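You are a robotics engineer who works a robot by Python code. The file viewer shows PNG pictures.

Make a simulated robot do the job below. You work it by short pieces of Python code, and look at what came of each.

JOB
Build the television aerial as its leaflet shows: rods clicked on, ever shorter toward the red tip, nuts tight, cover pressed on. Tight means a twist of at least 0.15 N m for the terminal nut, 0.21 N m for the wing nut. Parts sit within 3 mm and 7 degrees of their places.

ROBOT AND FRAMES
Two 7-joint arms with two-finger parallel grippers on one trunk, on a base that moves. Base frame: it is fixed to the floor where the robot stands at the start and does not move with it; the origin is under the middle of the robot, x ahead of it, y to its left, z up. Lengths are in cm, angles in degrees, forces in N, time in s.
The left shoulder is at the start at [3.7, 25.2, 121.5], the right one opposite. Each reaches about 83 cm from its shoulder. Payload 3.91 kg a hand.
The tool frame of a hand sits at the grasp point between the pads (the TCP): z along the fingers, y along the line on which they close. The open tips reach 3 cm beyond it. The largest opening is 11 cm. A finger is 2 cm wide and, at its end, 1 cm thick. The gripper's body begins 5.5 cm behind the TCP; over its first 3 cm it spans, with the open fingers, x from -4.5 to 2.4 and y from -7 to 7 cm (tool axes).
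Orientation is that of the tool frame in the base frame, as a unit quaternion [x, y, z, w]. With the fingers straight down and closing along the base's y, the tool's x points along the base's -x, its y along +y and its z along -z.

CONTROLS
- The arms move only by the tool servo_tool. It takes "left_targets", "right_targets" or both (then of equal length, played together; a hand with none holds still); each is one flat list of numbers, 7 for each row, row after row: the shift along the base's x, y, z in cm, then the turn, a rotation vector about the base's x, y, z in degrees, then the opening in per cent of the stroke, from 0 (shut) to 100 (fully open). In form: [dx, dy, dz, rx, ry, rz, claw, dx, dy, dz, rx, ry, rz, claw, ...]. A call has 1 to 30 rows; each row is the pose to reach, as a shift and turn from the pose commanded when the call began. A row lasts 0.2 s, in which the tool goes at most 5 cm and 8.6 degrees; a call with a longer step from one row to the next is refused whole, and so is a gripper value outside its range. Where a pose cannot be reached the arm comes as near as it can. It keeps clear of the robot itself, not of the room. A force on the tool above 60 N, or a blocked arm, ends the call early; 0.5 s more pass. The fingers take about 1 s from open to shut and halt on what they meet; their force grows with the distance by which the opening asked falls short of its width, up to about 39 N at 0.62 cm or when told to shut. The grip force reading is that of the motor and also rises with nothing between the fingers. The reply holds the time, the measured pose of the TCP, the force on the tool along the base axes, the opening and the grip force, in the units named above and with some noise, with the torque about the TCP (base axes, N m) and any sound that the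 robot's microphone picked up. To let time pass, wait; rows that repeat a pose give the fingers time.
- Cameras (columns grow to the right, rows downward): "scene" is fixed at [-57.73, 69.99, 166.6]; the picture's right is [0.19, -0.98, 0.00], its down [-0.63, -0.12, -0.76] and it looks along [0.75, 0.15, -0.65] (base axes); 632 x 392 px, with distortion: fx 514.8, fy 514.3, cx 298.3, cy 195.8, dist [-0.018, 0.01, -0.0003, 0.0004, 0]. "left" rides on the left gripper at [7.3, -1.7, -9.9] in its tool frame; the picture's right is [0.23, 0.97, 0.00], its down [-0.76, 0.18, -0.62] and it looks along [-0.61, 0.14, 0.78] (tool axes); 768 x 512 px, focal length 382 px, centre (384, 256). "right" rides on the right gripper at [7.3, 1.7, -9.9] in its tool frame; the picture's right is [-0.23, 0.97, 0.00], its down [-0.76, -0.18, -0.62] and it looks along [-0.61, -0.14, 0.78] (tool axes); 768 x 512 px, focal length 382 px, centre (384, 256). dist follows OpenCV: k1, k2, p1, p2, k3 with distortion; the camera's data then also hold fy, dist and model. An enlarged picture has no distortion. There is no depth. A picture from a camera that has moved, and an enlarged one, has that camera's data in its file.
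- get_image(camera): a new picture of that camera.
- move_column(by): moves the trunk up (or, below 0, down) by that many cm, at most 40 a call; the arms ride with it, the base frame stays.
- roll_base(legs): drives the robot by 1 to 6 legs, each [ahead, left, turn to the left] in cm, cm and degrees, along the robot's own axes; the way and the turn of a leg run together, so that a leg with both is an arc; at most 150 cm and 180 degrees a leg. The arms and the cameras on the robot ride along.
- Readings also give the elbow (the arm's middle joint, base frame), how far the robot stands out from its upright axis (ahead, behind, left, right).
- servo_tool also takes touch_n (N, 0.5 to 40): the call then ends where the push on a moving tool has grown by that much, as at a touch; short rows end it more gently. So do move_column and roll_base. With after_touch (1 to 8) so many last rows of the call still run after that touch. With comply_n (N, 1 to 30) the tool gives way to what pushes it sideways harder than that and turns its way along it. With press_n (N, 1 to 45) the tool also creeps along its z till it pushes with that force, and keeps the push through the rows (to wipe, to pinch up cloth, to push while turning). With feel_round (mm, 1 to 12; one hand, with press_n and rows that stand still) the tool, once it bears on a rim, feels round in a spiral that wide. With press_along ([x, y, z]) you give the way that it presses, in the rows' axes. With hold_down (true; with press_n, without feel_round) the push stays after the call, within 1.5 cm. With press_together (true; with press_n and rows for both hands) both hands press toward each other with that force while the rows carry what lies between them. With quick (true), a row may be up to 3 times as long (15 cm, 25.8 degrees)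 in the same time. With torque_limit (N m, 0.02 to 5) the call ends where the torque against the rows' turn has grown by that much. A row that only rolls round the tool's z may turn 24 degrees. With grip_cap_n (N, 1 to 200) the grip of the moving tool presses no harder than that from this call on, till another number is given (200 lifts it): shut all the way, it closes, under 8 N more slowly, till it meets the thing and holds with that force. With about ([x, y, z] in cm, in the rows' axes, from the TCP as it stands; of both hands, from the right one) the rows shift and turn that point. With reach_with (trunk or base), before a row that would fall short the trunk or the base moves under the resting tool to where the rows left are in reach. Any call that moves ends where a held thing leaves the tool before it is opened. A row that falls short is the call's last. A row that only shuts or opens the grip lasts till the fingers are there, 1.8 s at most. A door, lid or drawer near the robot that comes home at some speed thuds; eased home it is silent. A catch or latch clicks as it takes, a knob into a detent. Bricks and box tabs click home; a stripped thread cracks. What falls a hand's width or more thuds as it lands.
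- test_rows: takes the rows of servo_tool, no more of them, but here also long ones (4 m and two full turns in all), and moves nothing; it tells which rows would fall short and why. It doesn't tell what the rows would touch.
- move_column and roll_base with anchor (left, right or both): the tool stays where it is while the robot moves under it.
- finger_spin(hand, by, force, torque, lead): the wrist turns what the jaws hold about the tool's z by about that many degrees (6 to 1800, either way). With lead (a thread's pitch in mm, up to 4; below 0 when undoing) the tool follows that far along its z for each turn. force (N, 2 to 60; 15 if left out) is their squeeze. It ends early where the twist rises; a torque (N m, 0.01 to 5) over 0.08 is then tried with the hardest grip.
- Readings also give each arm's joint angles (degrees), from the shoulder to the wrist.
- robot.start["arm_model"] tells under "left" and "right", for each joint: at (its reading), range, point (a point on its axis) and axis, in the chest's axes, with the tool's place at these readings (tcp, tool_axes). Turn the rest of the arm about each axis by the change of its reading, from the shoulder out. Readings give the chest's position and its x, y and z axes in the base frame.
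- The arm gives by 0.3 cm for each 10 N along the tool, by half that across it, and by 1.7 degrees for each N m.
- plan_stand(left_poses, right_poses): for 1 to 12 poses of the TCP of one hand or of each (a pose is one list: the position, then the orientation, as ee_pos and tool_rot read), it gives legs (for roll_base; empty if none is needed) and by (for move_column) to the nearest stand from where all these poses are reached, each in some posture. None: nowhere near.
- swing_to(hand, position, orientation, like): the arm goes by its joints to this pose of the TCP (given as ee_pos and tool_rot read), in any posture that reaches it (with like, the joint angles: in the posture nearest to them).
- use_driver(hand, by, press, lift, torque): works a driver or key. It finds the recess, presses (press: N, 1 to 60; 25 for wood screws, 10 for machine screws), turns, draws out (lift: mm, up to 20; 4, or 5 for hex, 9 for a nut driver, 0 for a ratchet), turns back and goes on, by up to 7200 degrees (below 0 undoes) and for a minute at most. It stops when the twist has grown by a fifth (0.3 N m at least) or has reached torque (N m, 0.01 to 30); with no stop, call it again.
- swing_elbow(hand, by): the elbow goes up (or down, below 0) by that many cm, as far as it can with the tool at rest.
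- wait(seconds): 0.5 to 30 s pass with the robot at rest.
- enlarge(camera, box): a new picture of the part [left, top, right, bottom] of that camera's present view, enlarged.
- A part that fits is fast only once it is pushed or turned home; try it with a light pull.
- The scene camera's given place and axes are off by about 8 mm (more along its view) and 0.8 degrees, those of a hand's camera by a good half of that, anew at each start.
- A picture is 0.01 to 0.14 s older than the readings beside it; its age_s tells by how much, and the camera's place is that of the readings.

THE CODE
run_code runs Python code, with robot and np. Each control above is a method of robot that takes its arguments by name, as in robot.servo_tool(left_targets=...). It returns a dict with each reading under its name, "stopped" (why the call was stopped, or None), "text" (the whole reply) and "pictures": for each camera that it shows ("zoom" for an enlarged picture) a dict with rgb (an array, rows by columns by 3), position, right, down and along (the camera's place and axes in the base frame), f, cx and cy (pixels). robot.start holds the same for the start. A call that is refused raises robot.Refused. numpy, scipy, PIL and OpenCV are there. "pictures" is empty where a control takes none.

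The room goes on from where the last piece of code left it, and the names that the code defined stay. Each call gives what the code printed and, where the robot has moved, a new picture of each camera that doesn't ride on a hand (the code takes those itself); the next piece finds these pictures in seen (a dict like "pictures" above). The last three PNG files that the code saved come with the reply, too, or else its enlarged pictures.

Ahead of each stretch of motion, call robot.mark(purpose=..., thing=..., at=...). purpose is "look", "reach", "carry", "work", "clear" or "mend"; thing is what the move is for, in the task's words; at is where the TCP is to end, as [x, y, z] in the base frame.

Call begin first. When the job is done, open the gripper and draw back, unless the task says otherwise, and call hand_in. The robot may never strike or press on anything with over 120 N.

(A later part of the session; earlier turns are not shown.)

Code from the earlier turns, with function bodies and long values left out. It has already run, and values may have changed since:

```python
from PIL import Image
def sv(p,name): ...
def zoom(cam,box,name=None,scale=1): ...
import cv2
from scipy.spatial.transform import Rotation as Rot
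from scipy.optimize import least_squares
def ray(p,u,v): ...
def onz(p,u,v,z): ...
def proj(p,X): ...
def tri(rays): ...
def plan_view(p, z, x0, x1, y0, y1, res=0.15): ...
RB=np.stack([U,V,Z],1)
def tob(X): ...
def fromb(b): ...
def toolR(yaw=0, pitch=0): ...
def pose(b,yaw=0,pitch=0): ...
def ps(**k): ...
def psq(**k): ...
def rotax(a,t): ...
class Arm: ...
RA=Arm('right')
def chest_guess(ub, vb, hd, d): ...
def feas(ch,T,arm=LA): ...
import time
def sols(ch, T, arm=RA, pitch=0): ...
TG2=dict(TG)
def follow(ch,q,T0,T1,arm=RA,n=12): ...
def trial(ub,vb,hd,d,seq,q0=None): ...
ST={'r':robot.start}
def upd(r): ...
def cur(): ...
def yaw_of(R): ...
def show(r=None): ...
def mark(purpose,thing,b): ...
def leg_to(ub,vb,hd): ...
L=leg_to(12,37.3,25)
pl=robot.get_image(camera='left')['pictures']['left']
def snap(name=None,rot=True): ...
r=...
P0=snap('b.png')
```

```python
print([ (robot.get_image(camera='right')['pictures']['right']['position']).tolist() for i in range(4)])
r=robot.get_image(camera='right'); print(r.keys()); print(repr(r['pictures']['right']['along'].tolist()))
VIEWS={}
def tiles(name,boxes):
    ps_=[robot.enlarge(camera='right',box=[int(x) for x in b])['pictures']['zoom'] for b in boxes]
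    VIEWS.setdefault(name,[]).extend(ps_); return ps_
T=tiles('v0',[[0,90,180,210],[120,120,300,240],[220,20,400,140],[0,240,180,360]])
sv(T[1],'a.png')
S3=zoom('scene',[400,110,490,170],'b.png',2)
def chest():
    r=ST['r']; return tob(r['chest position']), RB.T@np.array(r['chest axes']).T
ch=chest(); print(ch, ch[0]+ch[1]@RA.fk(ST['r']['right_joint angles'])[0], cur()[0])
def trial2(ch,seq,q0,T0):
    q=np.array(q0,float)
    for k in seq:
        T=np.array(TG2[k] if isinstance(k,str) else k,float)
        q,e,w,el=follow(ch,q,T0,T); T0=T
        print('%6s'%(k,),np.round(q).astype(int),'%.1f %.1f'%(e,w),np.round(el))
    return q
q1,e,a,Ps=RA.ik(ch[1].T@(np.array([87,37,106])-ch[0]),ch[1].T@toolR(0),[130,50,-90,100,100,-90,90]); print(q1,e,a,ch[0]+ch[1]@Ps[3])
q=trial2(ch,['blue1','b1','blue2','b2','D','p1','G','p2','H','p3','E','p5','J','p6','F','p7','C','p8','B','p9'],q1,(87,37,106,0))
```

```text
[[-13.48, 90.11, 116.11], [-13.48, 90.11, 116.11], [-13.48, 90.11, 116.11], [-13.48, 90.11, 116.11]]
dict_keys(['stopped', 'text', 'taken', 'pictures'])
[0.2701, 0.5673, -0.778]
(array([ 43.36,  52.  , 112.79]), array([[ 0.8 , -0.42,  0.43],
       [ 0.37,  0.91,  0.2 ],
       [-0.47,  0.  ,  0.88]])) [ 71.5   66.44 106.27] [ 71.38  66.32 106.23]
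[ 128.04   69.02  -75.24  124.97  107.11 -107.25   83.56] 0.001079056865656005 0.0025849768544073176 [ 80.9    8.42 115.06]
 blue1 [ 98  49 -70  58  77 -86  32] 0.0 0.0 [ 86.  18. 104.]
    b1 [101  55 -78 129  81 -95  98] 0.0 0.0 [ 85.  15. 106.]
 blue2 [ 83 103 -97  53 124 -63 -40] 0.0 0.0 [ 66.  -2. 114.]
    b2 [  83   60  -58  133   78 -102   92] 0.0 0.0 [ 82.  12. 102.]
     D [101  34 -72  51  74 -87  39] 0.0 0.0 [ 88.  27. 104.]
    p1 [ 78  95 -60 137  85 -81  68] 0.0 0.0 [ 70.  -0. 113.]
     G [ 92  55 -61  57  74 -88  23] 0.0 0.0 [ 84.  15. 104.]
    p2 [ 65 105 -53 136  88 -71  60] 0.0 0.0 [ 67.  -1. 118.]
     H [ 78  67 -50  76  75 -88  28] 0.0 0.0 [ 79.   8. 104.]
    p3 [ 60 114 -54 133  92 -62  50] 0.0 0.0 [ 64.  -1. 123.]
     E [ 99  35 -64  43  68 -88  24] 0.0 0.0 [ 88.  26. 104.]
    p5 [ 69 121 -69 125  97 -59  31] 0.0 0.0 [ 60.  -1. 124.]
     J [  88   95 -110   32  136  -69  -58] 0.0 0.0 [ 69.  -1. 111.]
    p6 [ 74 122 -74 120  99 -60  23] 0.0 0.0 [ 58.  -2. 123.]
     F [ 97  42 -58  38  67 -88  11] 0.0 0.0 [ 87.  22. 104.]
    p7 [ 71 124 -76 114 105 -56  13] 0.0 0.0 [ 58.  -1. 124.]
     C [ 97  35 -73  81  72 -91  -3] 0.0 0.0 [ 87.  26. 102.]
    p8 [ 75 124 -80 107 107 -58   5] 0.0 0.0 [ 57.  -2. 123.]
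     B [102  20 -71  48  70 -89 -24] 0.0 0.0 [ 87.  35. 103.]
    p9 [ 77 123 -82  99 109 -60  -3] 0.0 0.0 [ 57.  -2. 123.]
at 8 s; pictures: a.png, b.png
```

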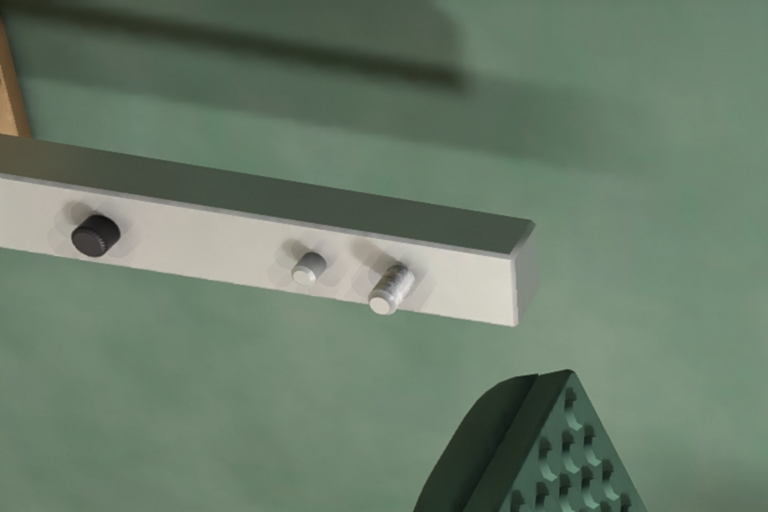

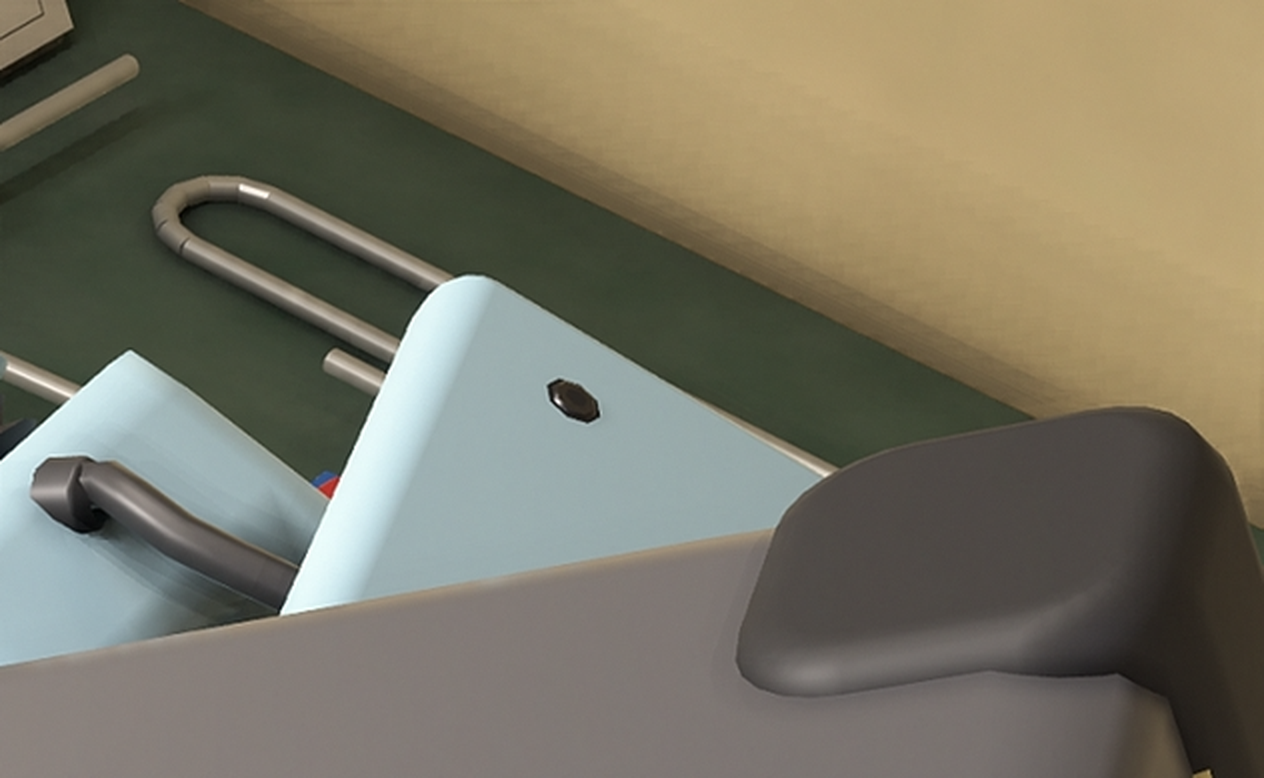

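```python
q0=np.array(ST['r']['right_joint angles'])
for s in np.linspace(0,1,7):
    t,R,Ps,_=RA.fk(q0+(q1-q0)*s); print((ch[0]+ch[1]@t).round(0),(ch[1]@R)[:,2])
mark('reach','blue rod',[87,37,106])
P=pose([87,37,106])
r=upd(robot.swing_to(hand='right',position=[float(x) for x in P[:3]],orientation=[float(x) for x in P[3:]],like=[float(x) for x in q1])); show()
P1=snap('a.png')
```

```text
[ 71.  66. 106.] [ 0.01  0.01 -1.  ]
[ 64.  69. 113.] [-0.64  0.35 -0.69]
[ 67.  72. 125.] [-0.66  0.75 -0.08]
[ 81.  71. 130.] [-0.09  0.98  0.19]
[ 94.  64. 123.] [ 0.47  0.87 -0.14]
[ 96.  52. 112.] [ 0.48  0.49 -0.73]
[ 87.  37. 106.] [-0.  0. -1.]
t 14.1 tcp [ 87.07  36.98 106.04] yaw -0.05 zax [-0.0018, 0.0009, -1.0] F [ 0.88  0.16 -0.3 ] M [-0.   -0.03  0.  ] w 11.01 g 0.1 stop None
   q [ 128   69  -73  125  108 -108   84] elb [ 81.   9. 114.] base [38.6  50.12] hd 24.6
at 14 s; pictures: scene, a.png
```

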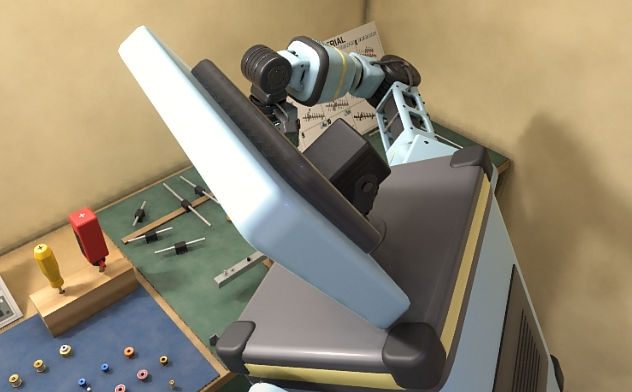

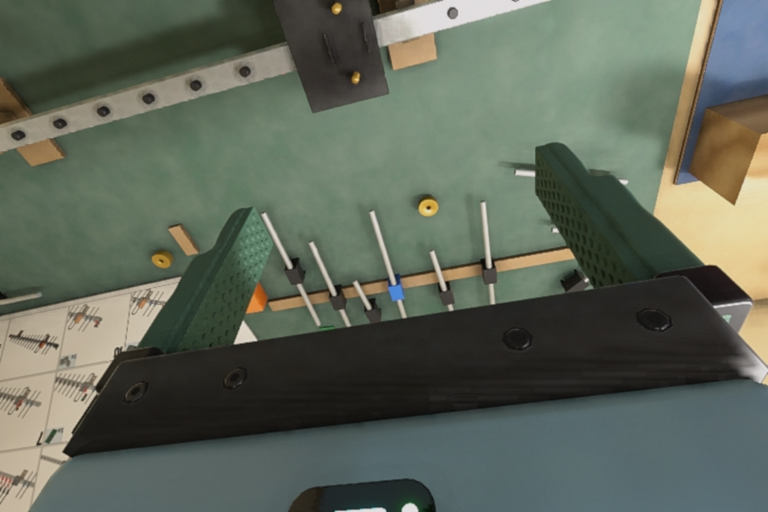

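```python
T=tiles('v1',[[330,230,510,350],[360,0,540,120],[260,0,440,120],[120,30,300,150],[0,60,180,180],[360,180,540,300],[240,200,420,320],[120,200,300,320]])
sv(T[0],'a.png'); sv(T[2],'b.png'); sv(VIEWS['v0'][3],'c.png')
```

```text
at 14 s; pictures: a.png, b.png, c.png
```

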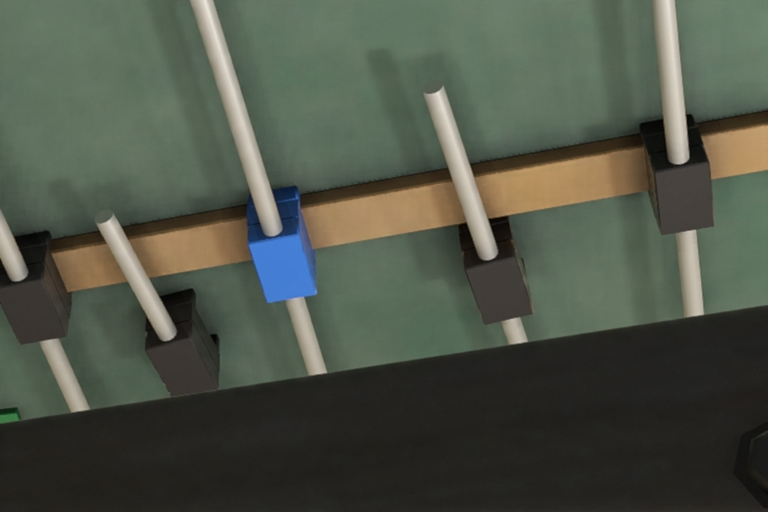

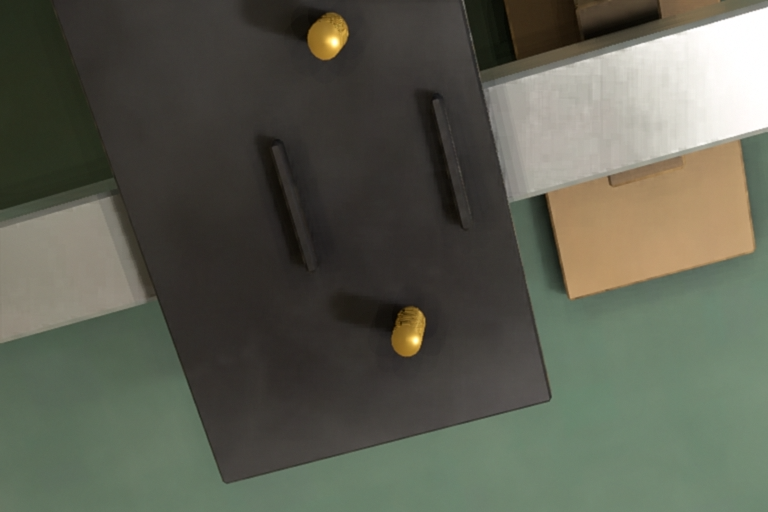

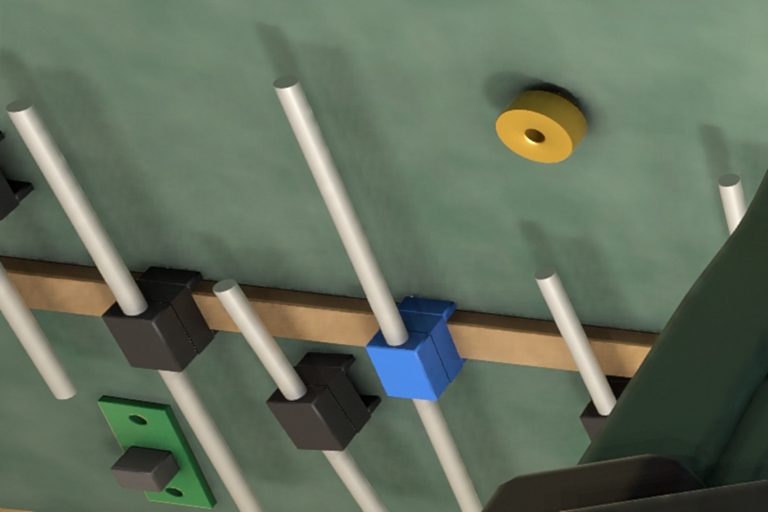

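```python
a=VIEWS['v1'][0]; b=VIEWS['v0'][3]
C=[]
for u1,u2 in [((248,243),(366,346)),((300,235),(418,348)),((317,293),(438,400)),((268,302),(388,397)),((434,90),(546,275)),((105,215),(225,286))]:
    X,e=tri([ray(a,*u1),ray(b,*u2)]); print(tob(X),np.round(e,2)); C.append(tob(X))
print(np.mean(C[:4],0))
# ---- motion helpers (bench frame) ----
from scipy.spatial.transform import Slerp
CMD={'p':None,'R':None,'w':100.}
def sync():
    p,R=cur(); CMD['p']=p.copy(); CMD['R']=R.copy()
CMD['p']=np.array([87,37,106.]); CMD['R']=toolR(0)
def rows_from(ps_,Rs,ws):
    out=[]
    for p,R,w in zip(ps_,Rs,ws):
        out+=list(RB@(p-CMD['p']))+list(RB@Rot.from_matrix(R@CMD['R'].T).as_rotvec(degrees=True))+[float(np.clip(w,0,100))]
    return [float(x) for x in out]
def path(wps,R1=None,w1=None,v=4.2,wr=7.5,blend=4.0,acc=1.6,rspan=(0,1),wspan=(0,1),vend=0.0):
    P=[CMD['p']]+[np.array(w,float) for w in wps]
    pts=[P[0]]
    for i in range(1,len(P)-1):
        a_,b_,c_=P[i-1],P[i],P[i+1]; la=np.linalg.norm(b_-a_); lc=np.linalg.norm(c_-b_)
        ra=min(blend,la*(0.5 if i>1 else 0.6)); rc=min(blend,lc*(0.5 if i<len(P)-2 else 0.6))
        A=b_+(a_-b_)*ra/max(la,1e-6); Cc=b_+(c_-b_)*rc/max(lc,1e-6)
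        for t in np.linspace(0,1,9): pts.append((1-t)**2*A+2*t*(1-t)*b_+t*t*Cc)
    pts.append(P[-1]); pts=np.array(pts)
    s=np.r_[0,np.cumsum(np.linalg.norm(np.diff(pts,axis=0),axis=1)+1e-9)]; L=s[-1]
    R0=CMD['R']; R1=R0 if R1 is None else R1; rv=Rot.from_matrix(R1@R0.T).as_rotvec(); ang=np.degrees(np.linalg.norm(rv))
    w0=CMD['w']; w1=w0 if w1 is None else w1
    for n in range(1,31):
        k=np.arange(1,n+1); ramp=max(v/acc,1.0)
        sp=np.minimum(1,np.minimum(k/ramp,(n+1-k)/ramp)); f=np.cumsum(sp)/sp.sum()
        fr=np.clip((f-rspan[0])/(rspan[1]-rspan[0]),0,1)
        d=np.diff(np.r_[0,f])*L
        if d.max()<=v and d[0]<=acc*1.05 and np.diff(np.r_[0,fr]).max()*ang<=wr: break
    else: raise ValueError('path too long')
    ps_=[np.array([np.interp(x*L,s,pts[:,j]) for j in range(3)]) for x in f]
    Rs=[Rot.from_rotvec(rv*x).as_matrix()@R0 for x in fr]
    ws=[w0+(w1-w0)*np.clip((x-wspan[0])/(wspan[1]-wspan[0]),0,1) for x in f]
    return ps_,Rs,ws
def play(ps_,Rs,ws,test=True,quiet=False,**kw):
    rows=rows_from(ps_,Rs,ws)
    if test:
        t=robot.test_rows(right_targets=rows)
        if 'every row is in reach' not in t['text']: print('NOT RUN:',t['text']); raise RuntimeError('reach')
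    r=upd(robot.servo_tool(right_targets=rows,**kw))
    CMD['w']=ws[-1]
    if r['stopped'] or any(k in kw for k in('press_n','comply_n')): sync()
    else: CMD['p']=np.array(ps_[-1]); CMD['R']=Rs[-1]
    if not quiet: show()
    return r
def go(wps,R1=None,w1=None,kw={},test=True,quiet=False,**k): return play(*path(wps,R1,w1,**k),test=test,quiet=quiet,**kw)
def W(cm): return cm/11.0*100
print([np.round(x,1).tolist() for x in path([[108,32,99],[112,32,91]],None,W(4.2))[0]])
```

```text
[112.8   31.54  79.55] [0.11 0.11]
[112.83  33.11  79.44] [0.19 0.19]
[115.33  33.17  79.55] [0.13 0.13]
[115.31  31.62  79.64] [0.11 0.11]
[108.48  37.92  79.22] [0.14 0.14]
[111.1   27.48  79.11] [0.1 0.1]
[114.07  32.36  79.55]
[[88.3, 36.7, 105.6], [91.0, 36.1, 104.7], [94.5, 35.2, 103.5], [98.0, 34.4, 102.3], [101.4, 33.6, 101.2], [104.9, 32.7, 100.0], [108.0, 32.2, 98.0], [110.1, 32.0, 94.9], [111.4, 32.0, 92.3], [112.0, 32.0, 91.0]]
at 14 s; pictures: none, as the robot has not moved
```

```python
mark('reach','blue rod',[113,32.3,89.5])
go([[109,32.5,98],[113,32.3,89.5]],None,W(4.0))
P2=snap('a.png')
T=tiles('v2',[[300,100,480,220],[180,100,360,220],[420,60,600,180],[200,180,380,300],[300,0,480,120]])
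sv(T[0],'b.png'); sv(T[1],'c.png')
```

```text
t 16.5 tcp [113.    32.18  89.3 ] yaw 0.05 zax [-0.0009, -0.0018, -1.0] F [ 0.16 -0.38 -0.3 ] M [-0.01 -0.03 -0.01] w 4.02 g 0.0 stop None
   q [111  52 -81  63  84 -90  35] elb [ 86.  17. 108.] base [38.6  50.12] hd 24.6
    ["right joints allow a turn about the tool's z of: [130.0, -200.0]"]
at 17 s; pictures: scene, a.png, b.png, c.png
```

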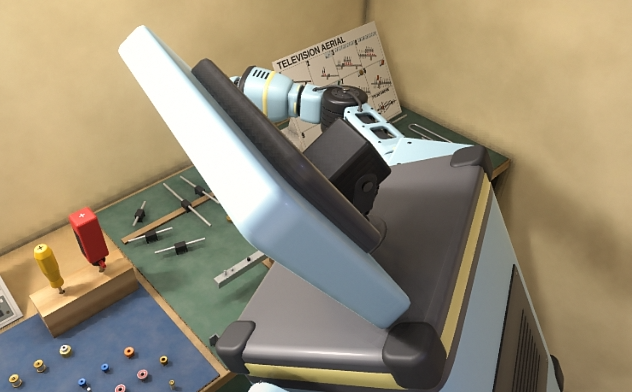

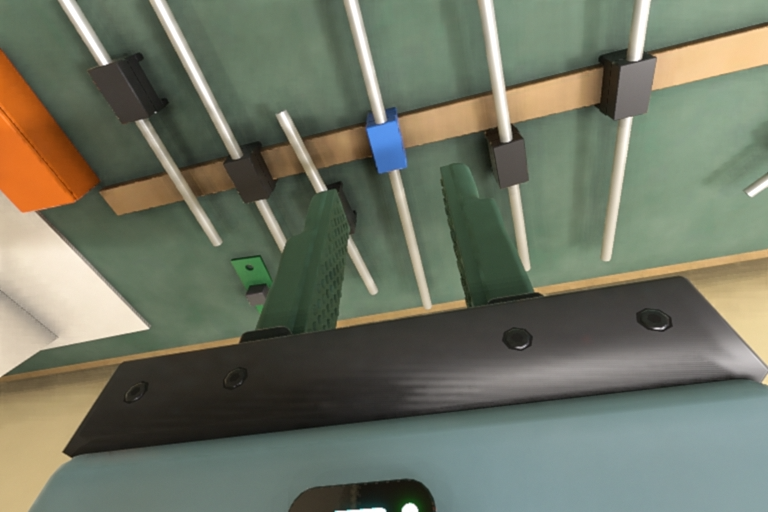

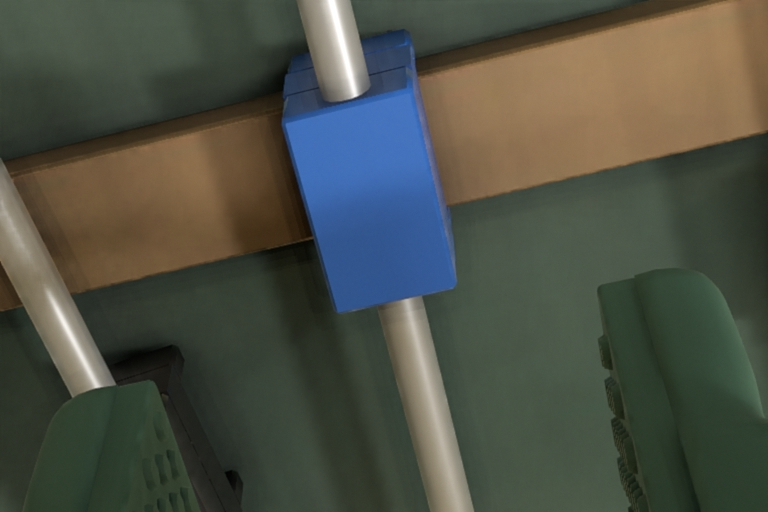

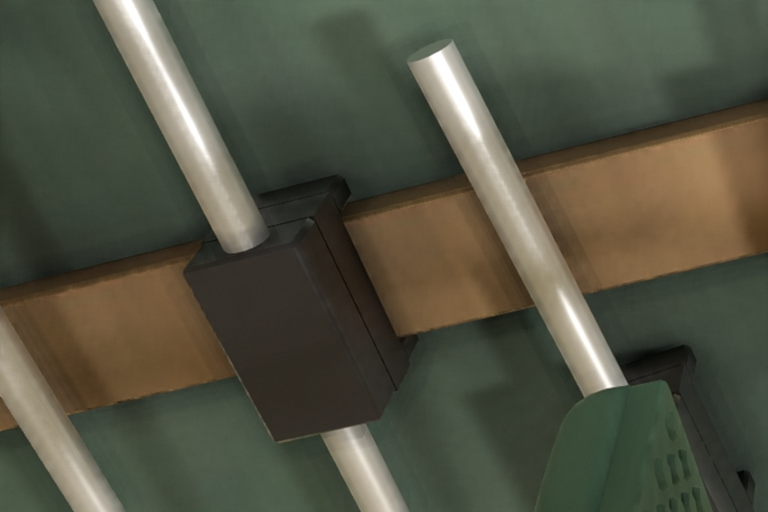

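```python
from scipy.spatial import ConvexHull
from scipy.ndimage import map_coordinates, gaussian_filter1d, gaussian_filter
def camB(p):  # nominal camera pose in the bench frame
    Rc=RB.T@np.stack([p['right'],p['down'],p['along']],1); Rc=Rot.from_matrix(Rc).as_matrix()
    return tob(p['position']),Rc
pt,Rt=cur(); c,Rc=camB(P2)
MT=Rt.T@(c-pt); MR=Rt.T@Rc; print(MT,np.round(MR,4).tolist())
def toolB(p):
    c,Rc=camB(p); Rt=Rc@MR.T; return c-Rt@MT,Rt
DC=np.zeros(6)   # mount correction: rotation (deg, camera axes), shift (cm, tool axes)
def camT(p,dc=None):
    dc=DC if dc is None else dc
    if '_c' not in p: p['_c']=camB(p)
    c,Rc=p['_c']; return c+Rc@MR.T@dc[3:], Rc@Rot.from_rotvec(dc[:3],degrees=True).as_matrix()
def pj(p,X,dc=None):
    c,Rc=camT(p,dc); d=(np.asarray(X,float)-c)@Rc
    return np.stack([p['cx']+p['f']*d[...,0]/d[...,2],p['cy']+p['f']*d[...,1]/d[...,2]],-1)
def rayT(p,u,v,dc=None):
    c,Rc=camT(p,dc); d=Rc@np.array([(u-p['cx'])/p['f'],(v-p['cy'])/p['f'],1]); return c,d/np.linalg.norm(d)
def onzT(p,u,v,z):
    o,d=rayT(p,u,v); return o+d*(z-o[2])/d[2]
def cyl(a,b,r,n=28,r2=None):
    a=np.array(a,float);b=np.array(b,float); d=(b-a)/np.linalg.norm(b-a)
    e1=np.cross(d,[0,0,1.]) if abs(d[2])<0.9 else np.cross(d,[1.,0,0]); e1/=np.linalg.norm(e1); e2=np.cross(d,e1)
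    t=np.linspace(0,2*np.pi,n,endpoint=False); ring=np.outer(np.cos(t),e1)+np.outer(np.sin(t),e2)
    return np.vstack([a+r*ring,b+(r if r2 is None else r2)*ring])
def box(c,R,h,bev=0.0):
    S=np.array([[i,j,k] for i in(-1,1) for j in(-1,1) for k in(-1,1)],float); h=np.array(h,float)
    if bev<=0: return np.array(c)+(S*h)@R.T
    return np.vstack([np.array(c)+(S*(h-bev*(1-np.eye(3)[k])))@R.T for k in range(3)])
def Rz(a): return Rot.from_euler('z',a,degrees=True).as_matrix()
def native(p,uv): return np.stack([(uv[...,0]-p['cx'])/p['f']*381.6+384,(uv[...,1]-p['cy'])/p['f']*381.6+256],-1)
BODY=np.array([[55,455],[112,355],[690,268],[775,370],[800,600],[0,600]],np.float32)
def hand_hulls(p):
    w=p.get('w'); 
    if w is None: return []
    t,R=toolB(p); out=[]
    for s in(-1,1):
        vs=[[x,s*(w/2+y),z] for x in(-1.05,1.05) for (y,z) in((-0.05,3.05),(0.95,3.05),(1.3,1.0),(-0.05,1.0))]
        out.append(t+np.array(vs)@R.T)
        vs=[[x,s*(w/2+y),z] for x in(-1.25,1.25) for (y,z) in((-0.05,1.2),(1.8,1.0),(2.2,-6),(-0.05,-6))]
        out.append(t+np.array(vs)@R.T)
    return out
def inhull(uv,poly,margin):
    h=ConvexHull(poly); return (uv@h.equations[:,:2].T+h.equations[:,2]).max(1)<margin
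def measure(p,Vx,occ,rng_,step=7,dc=None,pol=0,keep=None):
    c,Rc=camT(p,dc)
    if (((Vx-c)@Rc)[:,2]<1).any(): return None
    uv=pj(p,Vx,dc); H,Wd=p['rgb'].shape[:2]
    if uv[:,0].max()<0 or uv[:,0].min()>Wd or uv[:,1].max()<0 or uv[:,1].min()>H: return None
    hv=ConvexHull(uv).vertices; I=hv;J=np.roll(hv,-1); L=np.linalg.norm(uv[J]-uv[I],axis=1); s=np.r_[0,np.cumsum(L)]
    ss=np.arange(step/2,s[-1],step); k=np.searchsorted(s,ss)-1; t=(ss-s[k])/L[k]; I=I[k];J=J[k]
    X=Vx[I]*(1-t[:,None])+Vx[J]*t[:,None]; q=pj(p,X,dc); tg=(uv[J]-uv[I])/L[k][:,None]; n=np.stack([tg[:,1],-tg[:,0]],1)
    m=rng_+3; ok=(q[:,0]>m)&(q[:,0]<Wd-m)&(q[:,1]>m)&(q[:,1]<H-m)
    if keep is not None: ok&=keep(X)
    if p.get('w') is not None: ok&=~inhull(native(p,q),BODY,2)
    for o in list(occ)+hand_hulls(p):
        d=((o-c)@Rc)[:,2]
        if (d>0.5).all(): ok&=~inhull(q,pj(p,o,dc),4)
    if not ok.any(): return None
    I,J,t,q,n,tg=I[ok],J[ok],t[ok],q[ok],n[ok],tg[ok]
    if '_f' not in p: p['_f']=np.sqrt(np.asarray(p['rgb'],np.float32)+4)*16
    o=np.arange(-rng_-3,rng_+3.01,0.5); pts=q[:,None,None,:]+o[None,:,None,None]*n[:,None,None,:]+np.array([-2,0,2])[None,None,:,None]*tg[:,None,None,:]
    pr=np.stack([map_coordinates(p['_f'][...,ch_],[pts[...,1]-0.5,pts[...,0]-0.5],order=1,mode='nearest').mean(2) for ch_ in range(3)],-1)
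    g=gaussian_filter1d(pr,2.0,axis=1,order=1)*2; mag=np.linalg.norm(g,axis=2)
    if pol: mag=mag*(g.sum(2)*pol>0)
    sc_=mag*np.exp(-0.5*(o/(rng_*0.9))**2); sc_[:,:6]=0; sc_[:,-6:]=0
    pk=(mag>=np.roll(mag,1,1))&(mag>=np.roll(mag,-1,1)); sc_*=pk
    b=np.clip(sc_.argmax(1),1,len(o)-2); ii=np.arange(len(b)); y0,y1,y2=mag[ii,b-1],mag[ii,b],mag[ii,b+1]
    off=o[b]+0.5*np.clip(0.5*(y0-y2)/np.minimum(y0-2*y1+y2,-1e-6),-1,1); good=(sc_.max(1)>0)&(y1>2.5)
    if not good.any(): return None
    return dict(p=p,I=I[good],J=J[good],t=t[good],q=(q+off[:,None]*n)[good],n=n[good],wt=np.clip(y1[good]/12,0.2,1))
def fit(model,par,free,views,ranges=(14,7,4),prior=None,step=7,verbose=True):
    # model(par)-> list of dict(V,occ=[indices],pol,views)
    par={k:np.array(v,float) for k,v in par.items()}; p0={k:v.copy() for k,v in par.items()}
    def pack(): return np.concatenate([np.atleast_1d(par[k]).ravel() for k in free])
    def unpack(x):
        d=dict(par);i=0
        for k in free: n=par[k].size; d[k]=x[i:i+n].reshape(par[k].shape); i+=n
        return d
    for rg in ranges:
        ob=model(par); M=[]
        for p in views:
            for oi,o in enumerate(ob):
                if o.get('skip') or ('views' in o and p.get('name') not in o['views']): continue
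                m=measure(p,o['V'],[ob[j]['V'] for j in o.get('occ',[])],rg,step,par.get('dc'),o.get('pol',0),o.get('keep'))
                if m: m['o']=oi; M.append(m)
        def res(x,raw=False):
            d=unpack(x); ob=model(d); out=[]
            for m in M:
                Vx=ob[m['o']]['V']; X=Vx[m['I']]*(1-m['t'][:,None])+Vx[m['J']]*m['t'][:,None]
                out.append(((pj(m['p'],X,d.get('dc'))-m['q'])*m['n']).sum(1)*(1 if raw else m['wt']))
            if raw: return out
            out=np.concatenate(out); sc=max(rg/4,0.8); out=np.sign(out)*sc*np.sqrt(np.log1p((out/sc)**2))
            pr=[np.atleast_1d((d[k]-p0[k])/np.array(s)).ravel()*3 for k,s in (prior or {}).items() if k in free]
            return np.concatenate([out]+pr)
        x0=pack(); sol=least_squares(lambda dx:res(x0+dx),np.zeros_like(x0),x_scale=0.1,max_nfev=25); par=unpack(x0+sol.x)
    rr=np.concatenate(res(pack(),True))
    if verbose: print('fit n',len(rr),'med|r| %.2f'%np.median(np.abs(rr)),'inl %.2f'%np.mean(np.abs(rr)<1.5))
    FITM[:]=M
    return par
FITM=[]
def overlay(p,objs,dc=None,pts=True):
    im=np.asarray(p['rgb']).astype(np.uint8).copy(); c,Rc=camT(p,dc)
    for o in objs:
        Vx=o['V'] if isinstance(o,dict) else o
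        if (((Vx-c)@Rc)[:,2]<1).any(): continue
        uv=pj(p,Vx,dc)-0.5; h=uv[ConvexHull(uv).vertices]
        cv2.polylines(im,[np.round(h*16).astype(np.int32)],True,(255,0,255),1,cv2.LINE_AA,4)
    if pts:
        for m in FITM:
            if m['p'] is p:
                for q in m['q']: cv2.circle(im,(int(q[0]),int(q[1])),1,(255,255,0),-1)
    return im
def sheet(ims,name,cols=2):
    while len(ims)%cols: ims=ims+[np.zeros_like(ims[0])]
    Image.fromarray(np.vstack([np.hstack(ims[i:i+cols]) for i in range(0,len(ims),cols)])).save(name)
for k,w in (('v0',11.0),('v1',11.0),('v2',4.02)):
    for p in VIEWS[k]: p['w']=w; p['name']=k
def tiles(name,boxes):
    ps_=[robot.enlarge(camera='right',box=[int(x) for x in b])['pictures']['zoom'] for b in boxes]
    for p in ps_: p['w']=ST['r']['right_width']; p['name']=name
    VIEWS.setdefault(name,[]).extend(ps_); return ps_
a=VIEWS['v1'][0]; b=VIEWS['v0'][3]; c2=VIEWS['v2'][0]; d2=VIEWS['v2'][1]
for u1,u2,u3 in [((248,243),(366,346),(283,124)),((300,235),(418,348),(409,89)),((317,293),(438,400),(457,287)),((268,302),(388,397),(337,313))]:
    print(*tri([rayT(a,*u1),rayT(b,*u2),rayT(c2,*u3)]), tri([rayT(a,*u1),rayT(c2,*u3)])[0])
print(*tri([rayT(a,105,215),rayT(b,225,286),rayT(d2,431,52)]))
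print(a['f'],a['cx'],a['cy'],P2['f'])
```

```text
[  7.32   1.74 -10.04] [[-0.2295, -0.7607, -0.6071], [0.9733, -0.1799, -0.1424], [-0.0009, -0.6236, 0.7817]]
[112.62  31.52  79.66] [0.19349661281534056, 0.10433807090232508, 0.19316954206400627] [112.32  31.57  80.22]
[112.6   33.1   79.58] [0.2800976125878956, 0.14960520220383208, 0.20329055840891028] [112.24  33.14  80.32]
[115.23  33.13  79.58] [0.1996831035306964, 0.09119758386241593, 0.14967415725638378] [114.9   33.17  80.14]
[115.2   31.57  79.69] [0.18816869110010356, 0.08337032663988525, 0.19110834195631785] [114.81  31.63  80.29]
[110.87  27.48  79.3 ] [0.18645945242776846, 0.1491671269336342, 0.24351316428800124]
1628.1 230.4 110.9 381.6
at 17 s; pictures: none, as the robot has not moved
```

```python
MT=np.array([7.3,1.705,-9.9]); al=np.array([-0.6068,-0.1417,0.7821]); al/=np.linalg.norm(al); ri=np.array([al[1],-al[0],0]); ri/=np.linalg.norm(ri); MR=np.stack([ri,np.cross(al,ri),al],1); print(MR)
for p in (P0,P1,P2):
    t,R=toolB(p); print(np.round(t,3).tolist(),'%.2f'%yaw_of(R),np.round(R[:,2],4).tolist())
a=VIEWS['v1'][0]; b=VIEWS['v0'][3]
# hand-picked points for a first mount estimate
obs=[[(a,248,243),(b,366,346),(c2,283,124)],[(a,300,235),(b,418,348),(c2,409,89)],[(a,317,293),(b,438,400),(c2,457,287)],[(a,268,302),(b,388,397),(c2,337,313)],
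[(a,105,215),(b,225,286),(d2,431,52)],[(a,434,90),(b,546,275)],[(b,163,371),(d2,275,441)][:0],[(a,21,343),(b,133,369),(d2,275,441)],[(a,65,337),(b,181,372),(d2,378,420)]]
sheet([overlay(p,[],pts=False) for p in (VIEWS['v0'][0],VIEWS['v1'][1],VIEWS['v1'][5],VIEWS['v2'][2])],'a.png')
```

```text
[[-0.23 -0.76 -0.61]
 [ 0.97 -0.18 -0.14]
 [ 0.   -0.62  0.78]]
[71.296, 66.472, 106.26] 24.38 [0.0058, 0.0051, -1.0]
[86.995, 37.019, 105.993] 0.06 [-0.0019, 0.0017, -1.0]
[112.98, 32.204, 89.441] -0.07 [-0.0001, -0.0011, -1.0]
at 17 s; pictures: a.png
```

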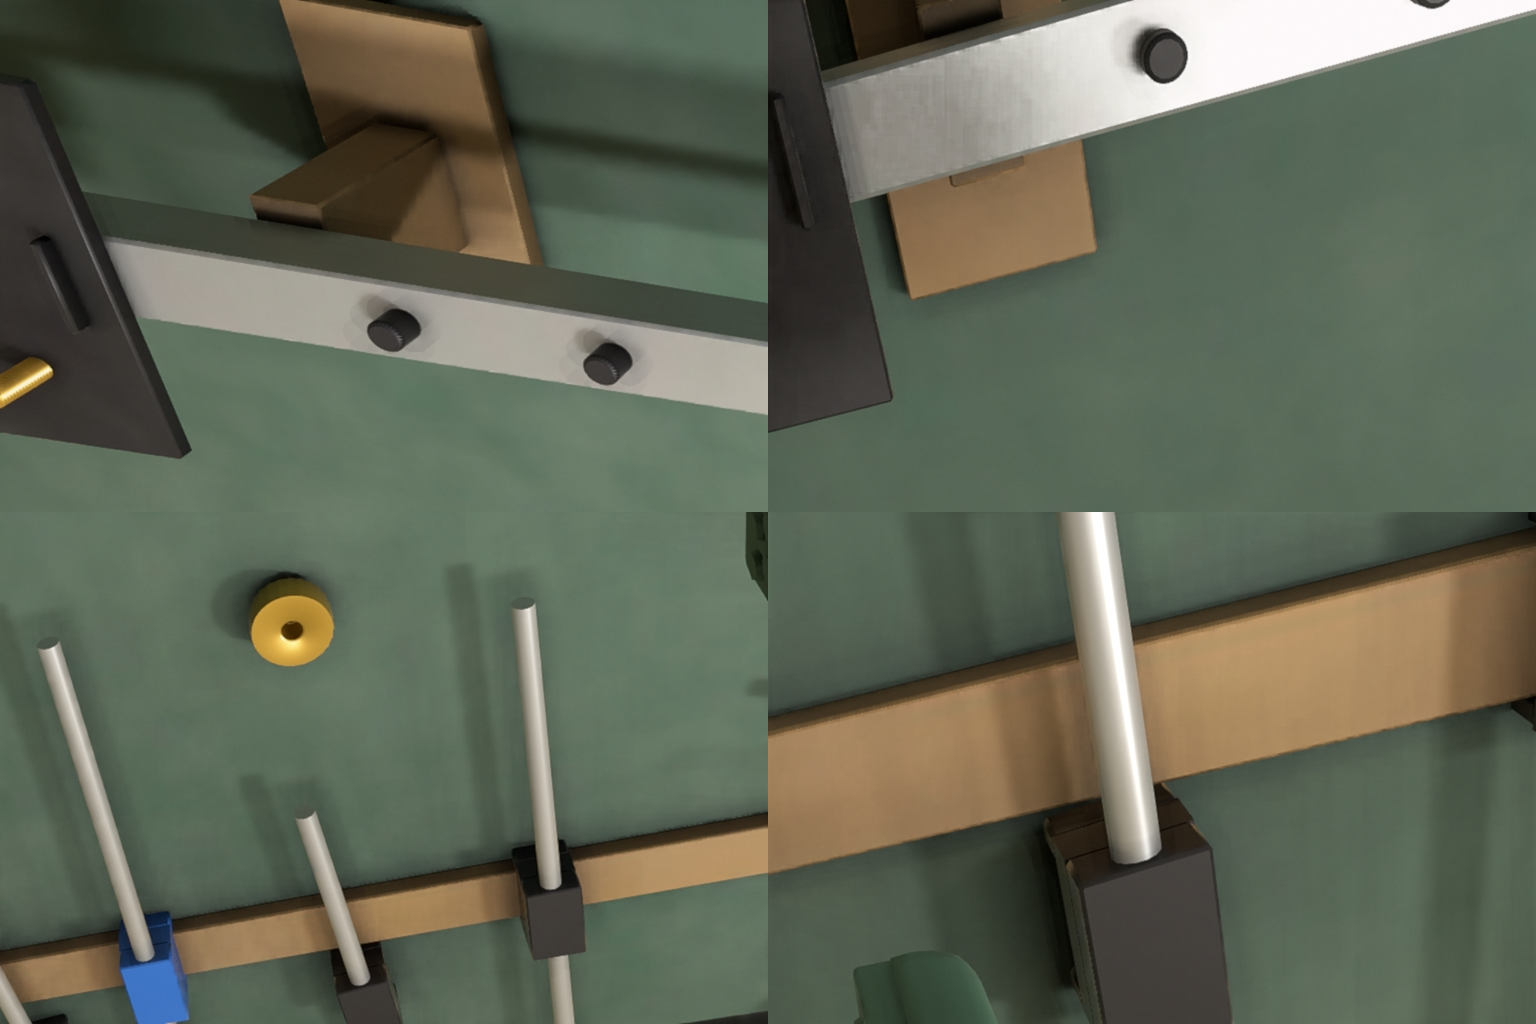

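```python
Fz=tiles('v2',[[290,160,410,240],[400,140,520,220]])
def crop(p,box,s=6):
    im=Image.fromarray(np.asarray(p['rgb']).astype(np.uint8)).crop(box); return np.array(im.resize((768,512),Image.BICUBIC))
sheet([Fz[0]['rgb'].astype(np.uint8),Fz[1]['rgb'].astype(np.uint8),VIEWS['v1'][7]['rgb'].astype(np.uint8),crop(P1,(510,130,606,194))],'a.png')
for p,w,s in((Fz[0],4.02,-1),(Fz[1],4.02,1),(VIEWS['v1'][7],11.01,-1),(P1,11.01,1)):
    t,R=toolB(p); print(pj(p,t+np.array([[1,s*w/2,3],[-1,s*w/2,3],[1,s*w/2,0]])@R.T).round(1).tolist())
```

```text
[[232.0, 178.1], [331.6, 449.6], [160.3, 471.0]]
[[202.2, 162.3], [251.3, 455.6], [264.2, 440.4]]
[[517.1, 25.4], [608.8, 195.1], [403.6, 227.5]]
[[530.5, 144.3], [530.2, 193.4], [561.6, 185.2]]
at 17 s; pictures: a.png
```

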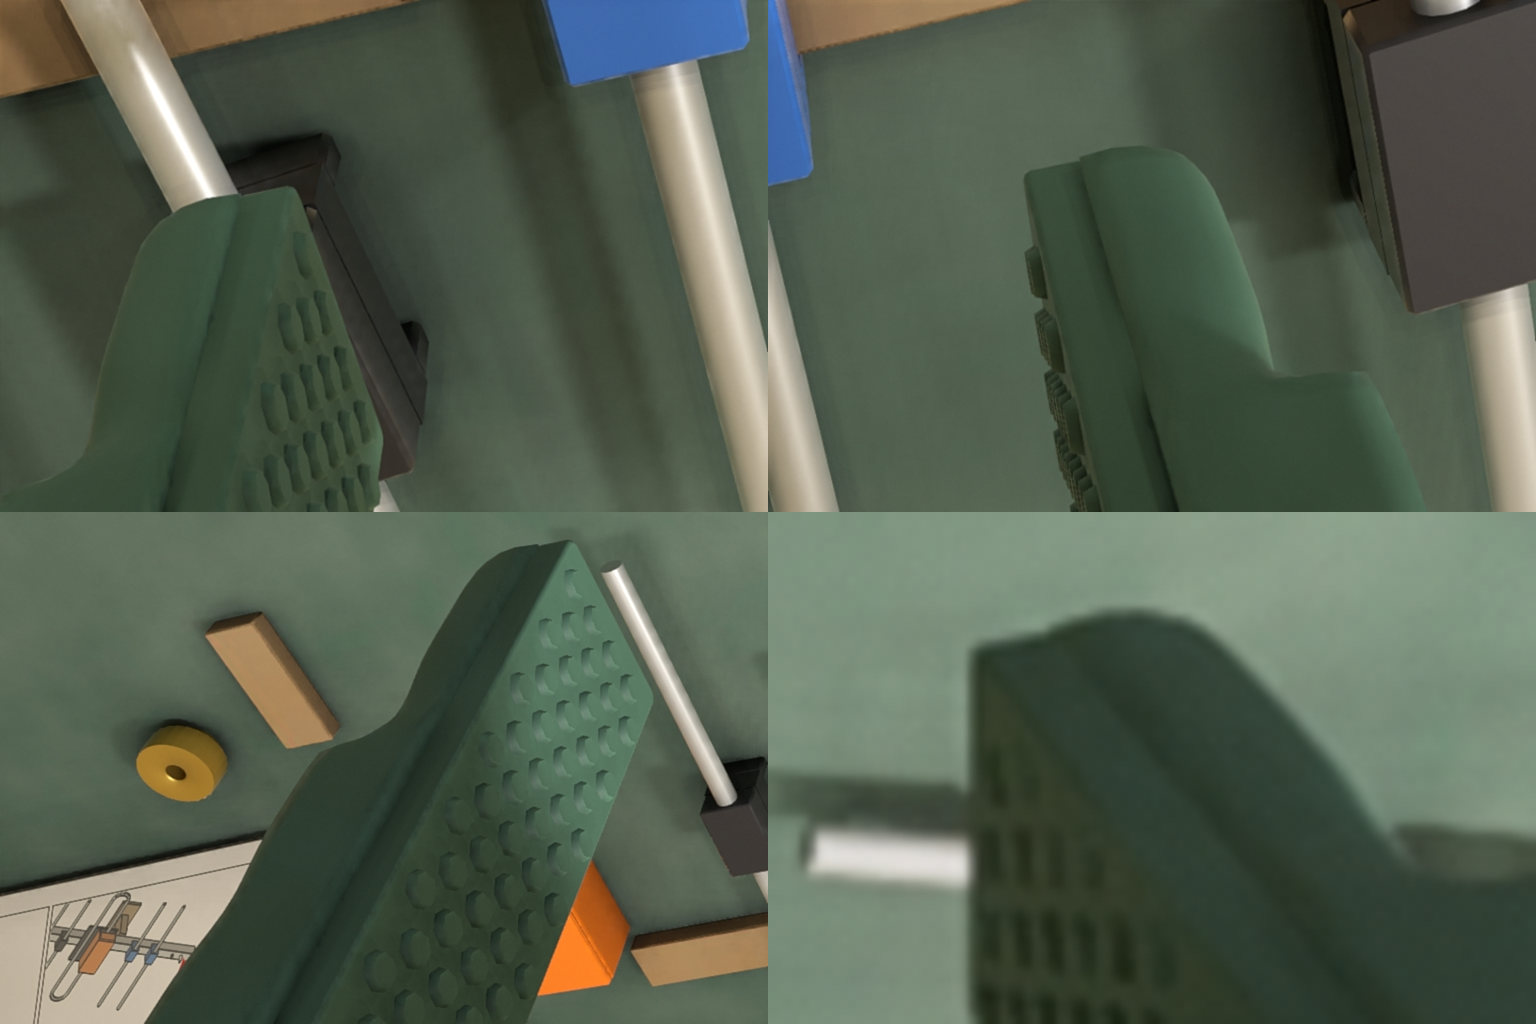

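```python
e0=VIEWS['v0'][0]; e1=VIEWS['v1'][1]; f1=VIEWS['v1'][5]; g2=VIEWS['v2'][2]; pl1=VIEWS['v1'][2]
obs=[o for o in obs if o]
obs+=[[(e0,388,332),(e1,396,58)],[(e0,184,459),(e1,123,402),(pl1,551,402)],[(b,535,135),(f1,292,118)],[(b,287,83),(f1,49,131)],[(b,729,180),(f1,524,92)],
 [(a,494,262-1)][:0],[(a,469,262),(g2,1080-768,883-512)][:0],[(a,483,323),(Fz[1],1412-768,313)],[(b,20,106),]][:]
obs=[o for o in obs if len(o)>1]
fing=[(Fz[0],4.02,-1,1,293,186),(Fz[0],4.02,-1,-1,384,440),(Fz[1],4.02,1,1,256,173),(VIEWS['v1'][7],11.01,-1,1,571,28),(VIEWS['v1'][7],11.01,-1,-1,654,185),(P1,11.01,1,1,535.5,147.25)]
X0=np.array([tri([rayT(*o_) for o_ in o])[0] for o in obs]); vn={'v0':0,'v1':1,'v2':2}
def res(x,raw=False):
    dc=x[:6]; fd=x[6:9]; nz=x[9:27].reshape(3,6); X=x[27:].reshape(-1,3); out=[]
    for o,Xi in zip(obs,X):
        for p,u,v in o: out+=list((pj(p,Xi,dc+nz[vn[p['name']]])-[u,v])/1.5)
    for p,w,s,sx,u,v in fing:
        t,R=toolB(p); out+=list((pj(p,t+R@np.array([sx*(1+fd[0]),s*(w/2+fd[1]),3+fd[2]]),dc)-[u,v])/(2.0*p['f']/1628+0.3))
    out+=list(dc/[.6,.6,.6,.5,.5,.5])+list(fd/[.15,.1,.1])+list((nz/[.07,.07,.07,.05,.05,.05]).ravel())
    return np.array(out)
s=least_squares(res,np.r_[np.zeros(27),X0.ravel()],loss='soft_l1'); x=s.x
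cov=np.linalg.inv(s.jac.T@s.jac)
print('dc',x[:6],'sd',np.sqrt(np.diag(cov))[:6],'fd',x[6:9]); print(x[9:27].reshape(3,6)); print(x[27:].reshape(-1,3)); print(np.round(res(x),1))
```

```text
dc [-0.18 -0.47 -0.17  0.34 -0.13 -0.41] sd [0.18 0.13 0.14 0.06 0.04 0.13] fd [-0.03  0.04  0.01]
[[-0.   -0.02  0.06 -0.02 -0.01  0.  ]
 [ 0.    0.   -0.08  0.06 -0.02 -0.01]
 [-0.    0.01 -0.   -0.01  0.02  0.  ]]
[[111.96  31.16  80.75]
 [111.94  32.7   80.64]
 [114.48  32.76  80.74]
 [114.43  31.22  80.85]
 [110.3   27.15  80.33]
 [107.77  37.44  80.32]
 [114.5   23.26  80.87]
 [114.55  24.7   80.8 ]
 [ 83.55  42.12  85.61]
 [ 87.76  36.71  85.43]
 [102.13  38.    79.67]
 [100.74  31.83  80.29]
 [102.28  43.86  80.3 ]
 [116.96  37.59  80.71]]
[ 0.1  0.3  0.1 -0.2 -0.1 -0.  -1.1 -1.9 -0.3  0.6  0.4  0.2  0.   0.2  0.1 -0.  -0.  -0.  -0.2  0.4 -0.3 -0.8  0.3  0.  -0.1  0.6  0.4 -0.1 -0.1 -0.1 -0.1
 -0.1  0.   0.2  0.2  0.5 -0.7 -1.2  0.3  0.   0.6 -0.5 -0.   0.1 -0.2  0.2  0.3  0.9 -0.5 -0.5  0.   0.1  0.4 -0.  -0.5 -0.  -0.  -0.   0.   0.  -0.1 -0.2
  0.1  0.1  0.1  0.3 -0.1 -0.2  1.   0.4 -0.2 -0.1  0.2  0.1 -0.2 -0.1 -0.2  0.3  0.1 -0.4 -0.1  0.2  0.3 -0.3 -0.3 -0.8 -0.3  0.7 -0.3 -0.8 -0.2  0.4  0.1
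 -0.  -0.3  0.9 -0.5 -0.2  0.1  0.   0.  -1.2  1.1 -0.5 -0.1 -0.   0.2 -0.  -0.3  0.5  0.1]
at 17 s; pictures: none, as the robot has not moved
```

```python
DC=x[:6].copy(); NZ0=x[9:27].reshape(3,6).copy()
RL={'blue1':25.0,'blue2':25.0,'D':21.6,'G':20.2,'H':18.8,'I':17.4,'E':16.0,'J':14.6,'F':13.2,'C':11.8,'B':10.4,'A':9.0}
DIM=np.array([1.3,0.8,2.3,0.45,0.3])  # half length, half width, height, rod depth under top, rod radius
def rod_objs(top,R,L,dim=None,base=0):
    hl,hw,H,rd,rr=DIM if dim is None else dim
    top=np.array(top,float); ex=R[:,0]; ez=R[:,2]; ax=top-rd*ez
    return [dict(V=box(top-ez*H/2,R,[hl,hw,H/2],0.05),occ=[base+1,base+2]),
            dict(V=cyl(ax-ex*hl,ax-ex*L/2,rr),occ=[base],pol=-1),dict(V=cyl(ax+ex*hl,ax+ex*L/2,rr),occ=[base],pol=-1)]
names=['blue1','D','G','H','E','F']
def mdl(d):
    out=[]
    for k in names:
        u,v,yw,L=d[k]; out+=rod_objs([u,v,d['zt']],Rz(yw),L,d['dim'],len(out))
    return out
par={'zt':80.75,'dim':DIM,'dc':DC,'blue1':[113.2,31.96,0.3,25],'D':[113.2,43.9,0.1,21.7],'G':[113.25,23.98,0.1,20.1],'H':[107.55,20.1,-0.8,18.8],'E':[115.7,38.2,5.2,16.0],'F':[116.85,27.85,5.9,13.2]}
tiles('v2',[[540,20,720,140],[40,20,220,140],[340,220,460,310],[500,180,680,300],[120,140,300,260]])
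vs=[VIEWS['v0'][3]]+[VIEWS['v1'][i] for i in(0,5,6)]+[VIEWS['v2'][i] for i in(0,1,2,3,4,7,8,9,10,11)]
t0=time.time()
par=fit(mdl,par,names+['zt','dim'],vs,ranges=(20,10,5),step=12)
print({k:np.round(v,3).tolist() for k,v in par.items()},time.time()-t0)
sheet([overlay(p,mdl(par),par['dc']) for p in (vs[0],vs[1],vs[4],vs[10])],'a.png')
```

```text
fit n 2176 med|r| 0.42 inl 0.81
{'zt': 80.768, 'dim': [1.295, 0.783, 2.279, 0.443, 0.301], 'dc': [-0.184, -0.468, -0.171, 0.342, -0.125, -0.412], 'blue1': [113.198, 31.928, 0.522, 24.272], 'D': [113.062, 43.953, 0.372, 21.624], 'G': [113.28, 23.91, 0.426, 19.376], 'H': [107.65, 20.012, -0.506, 18.844], 'E': [115.546, 38.189, 5.652, 14.885], 'F': [116.904, 27.858, 6.401, 13.141]} 20.61734652519226
at 17 s; pictures: a.png
```

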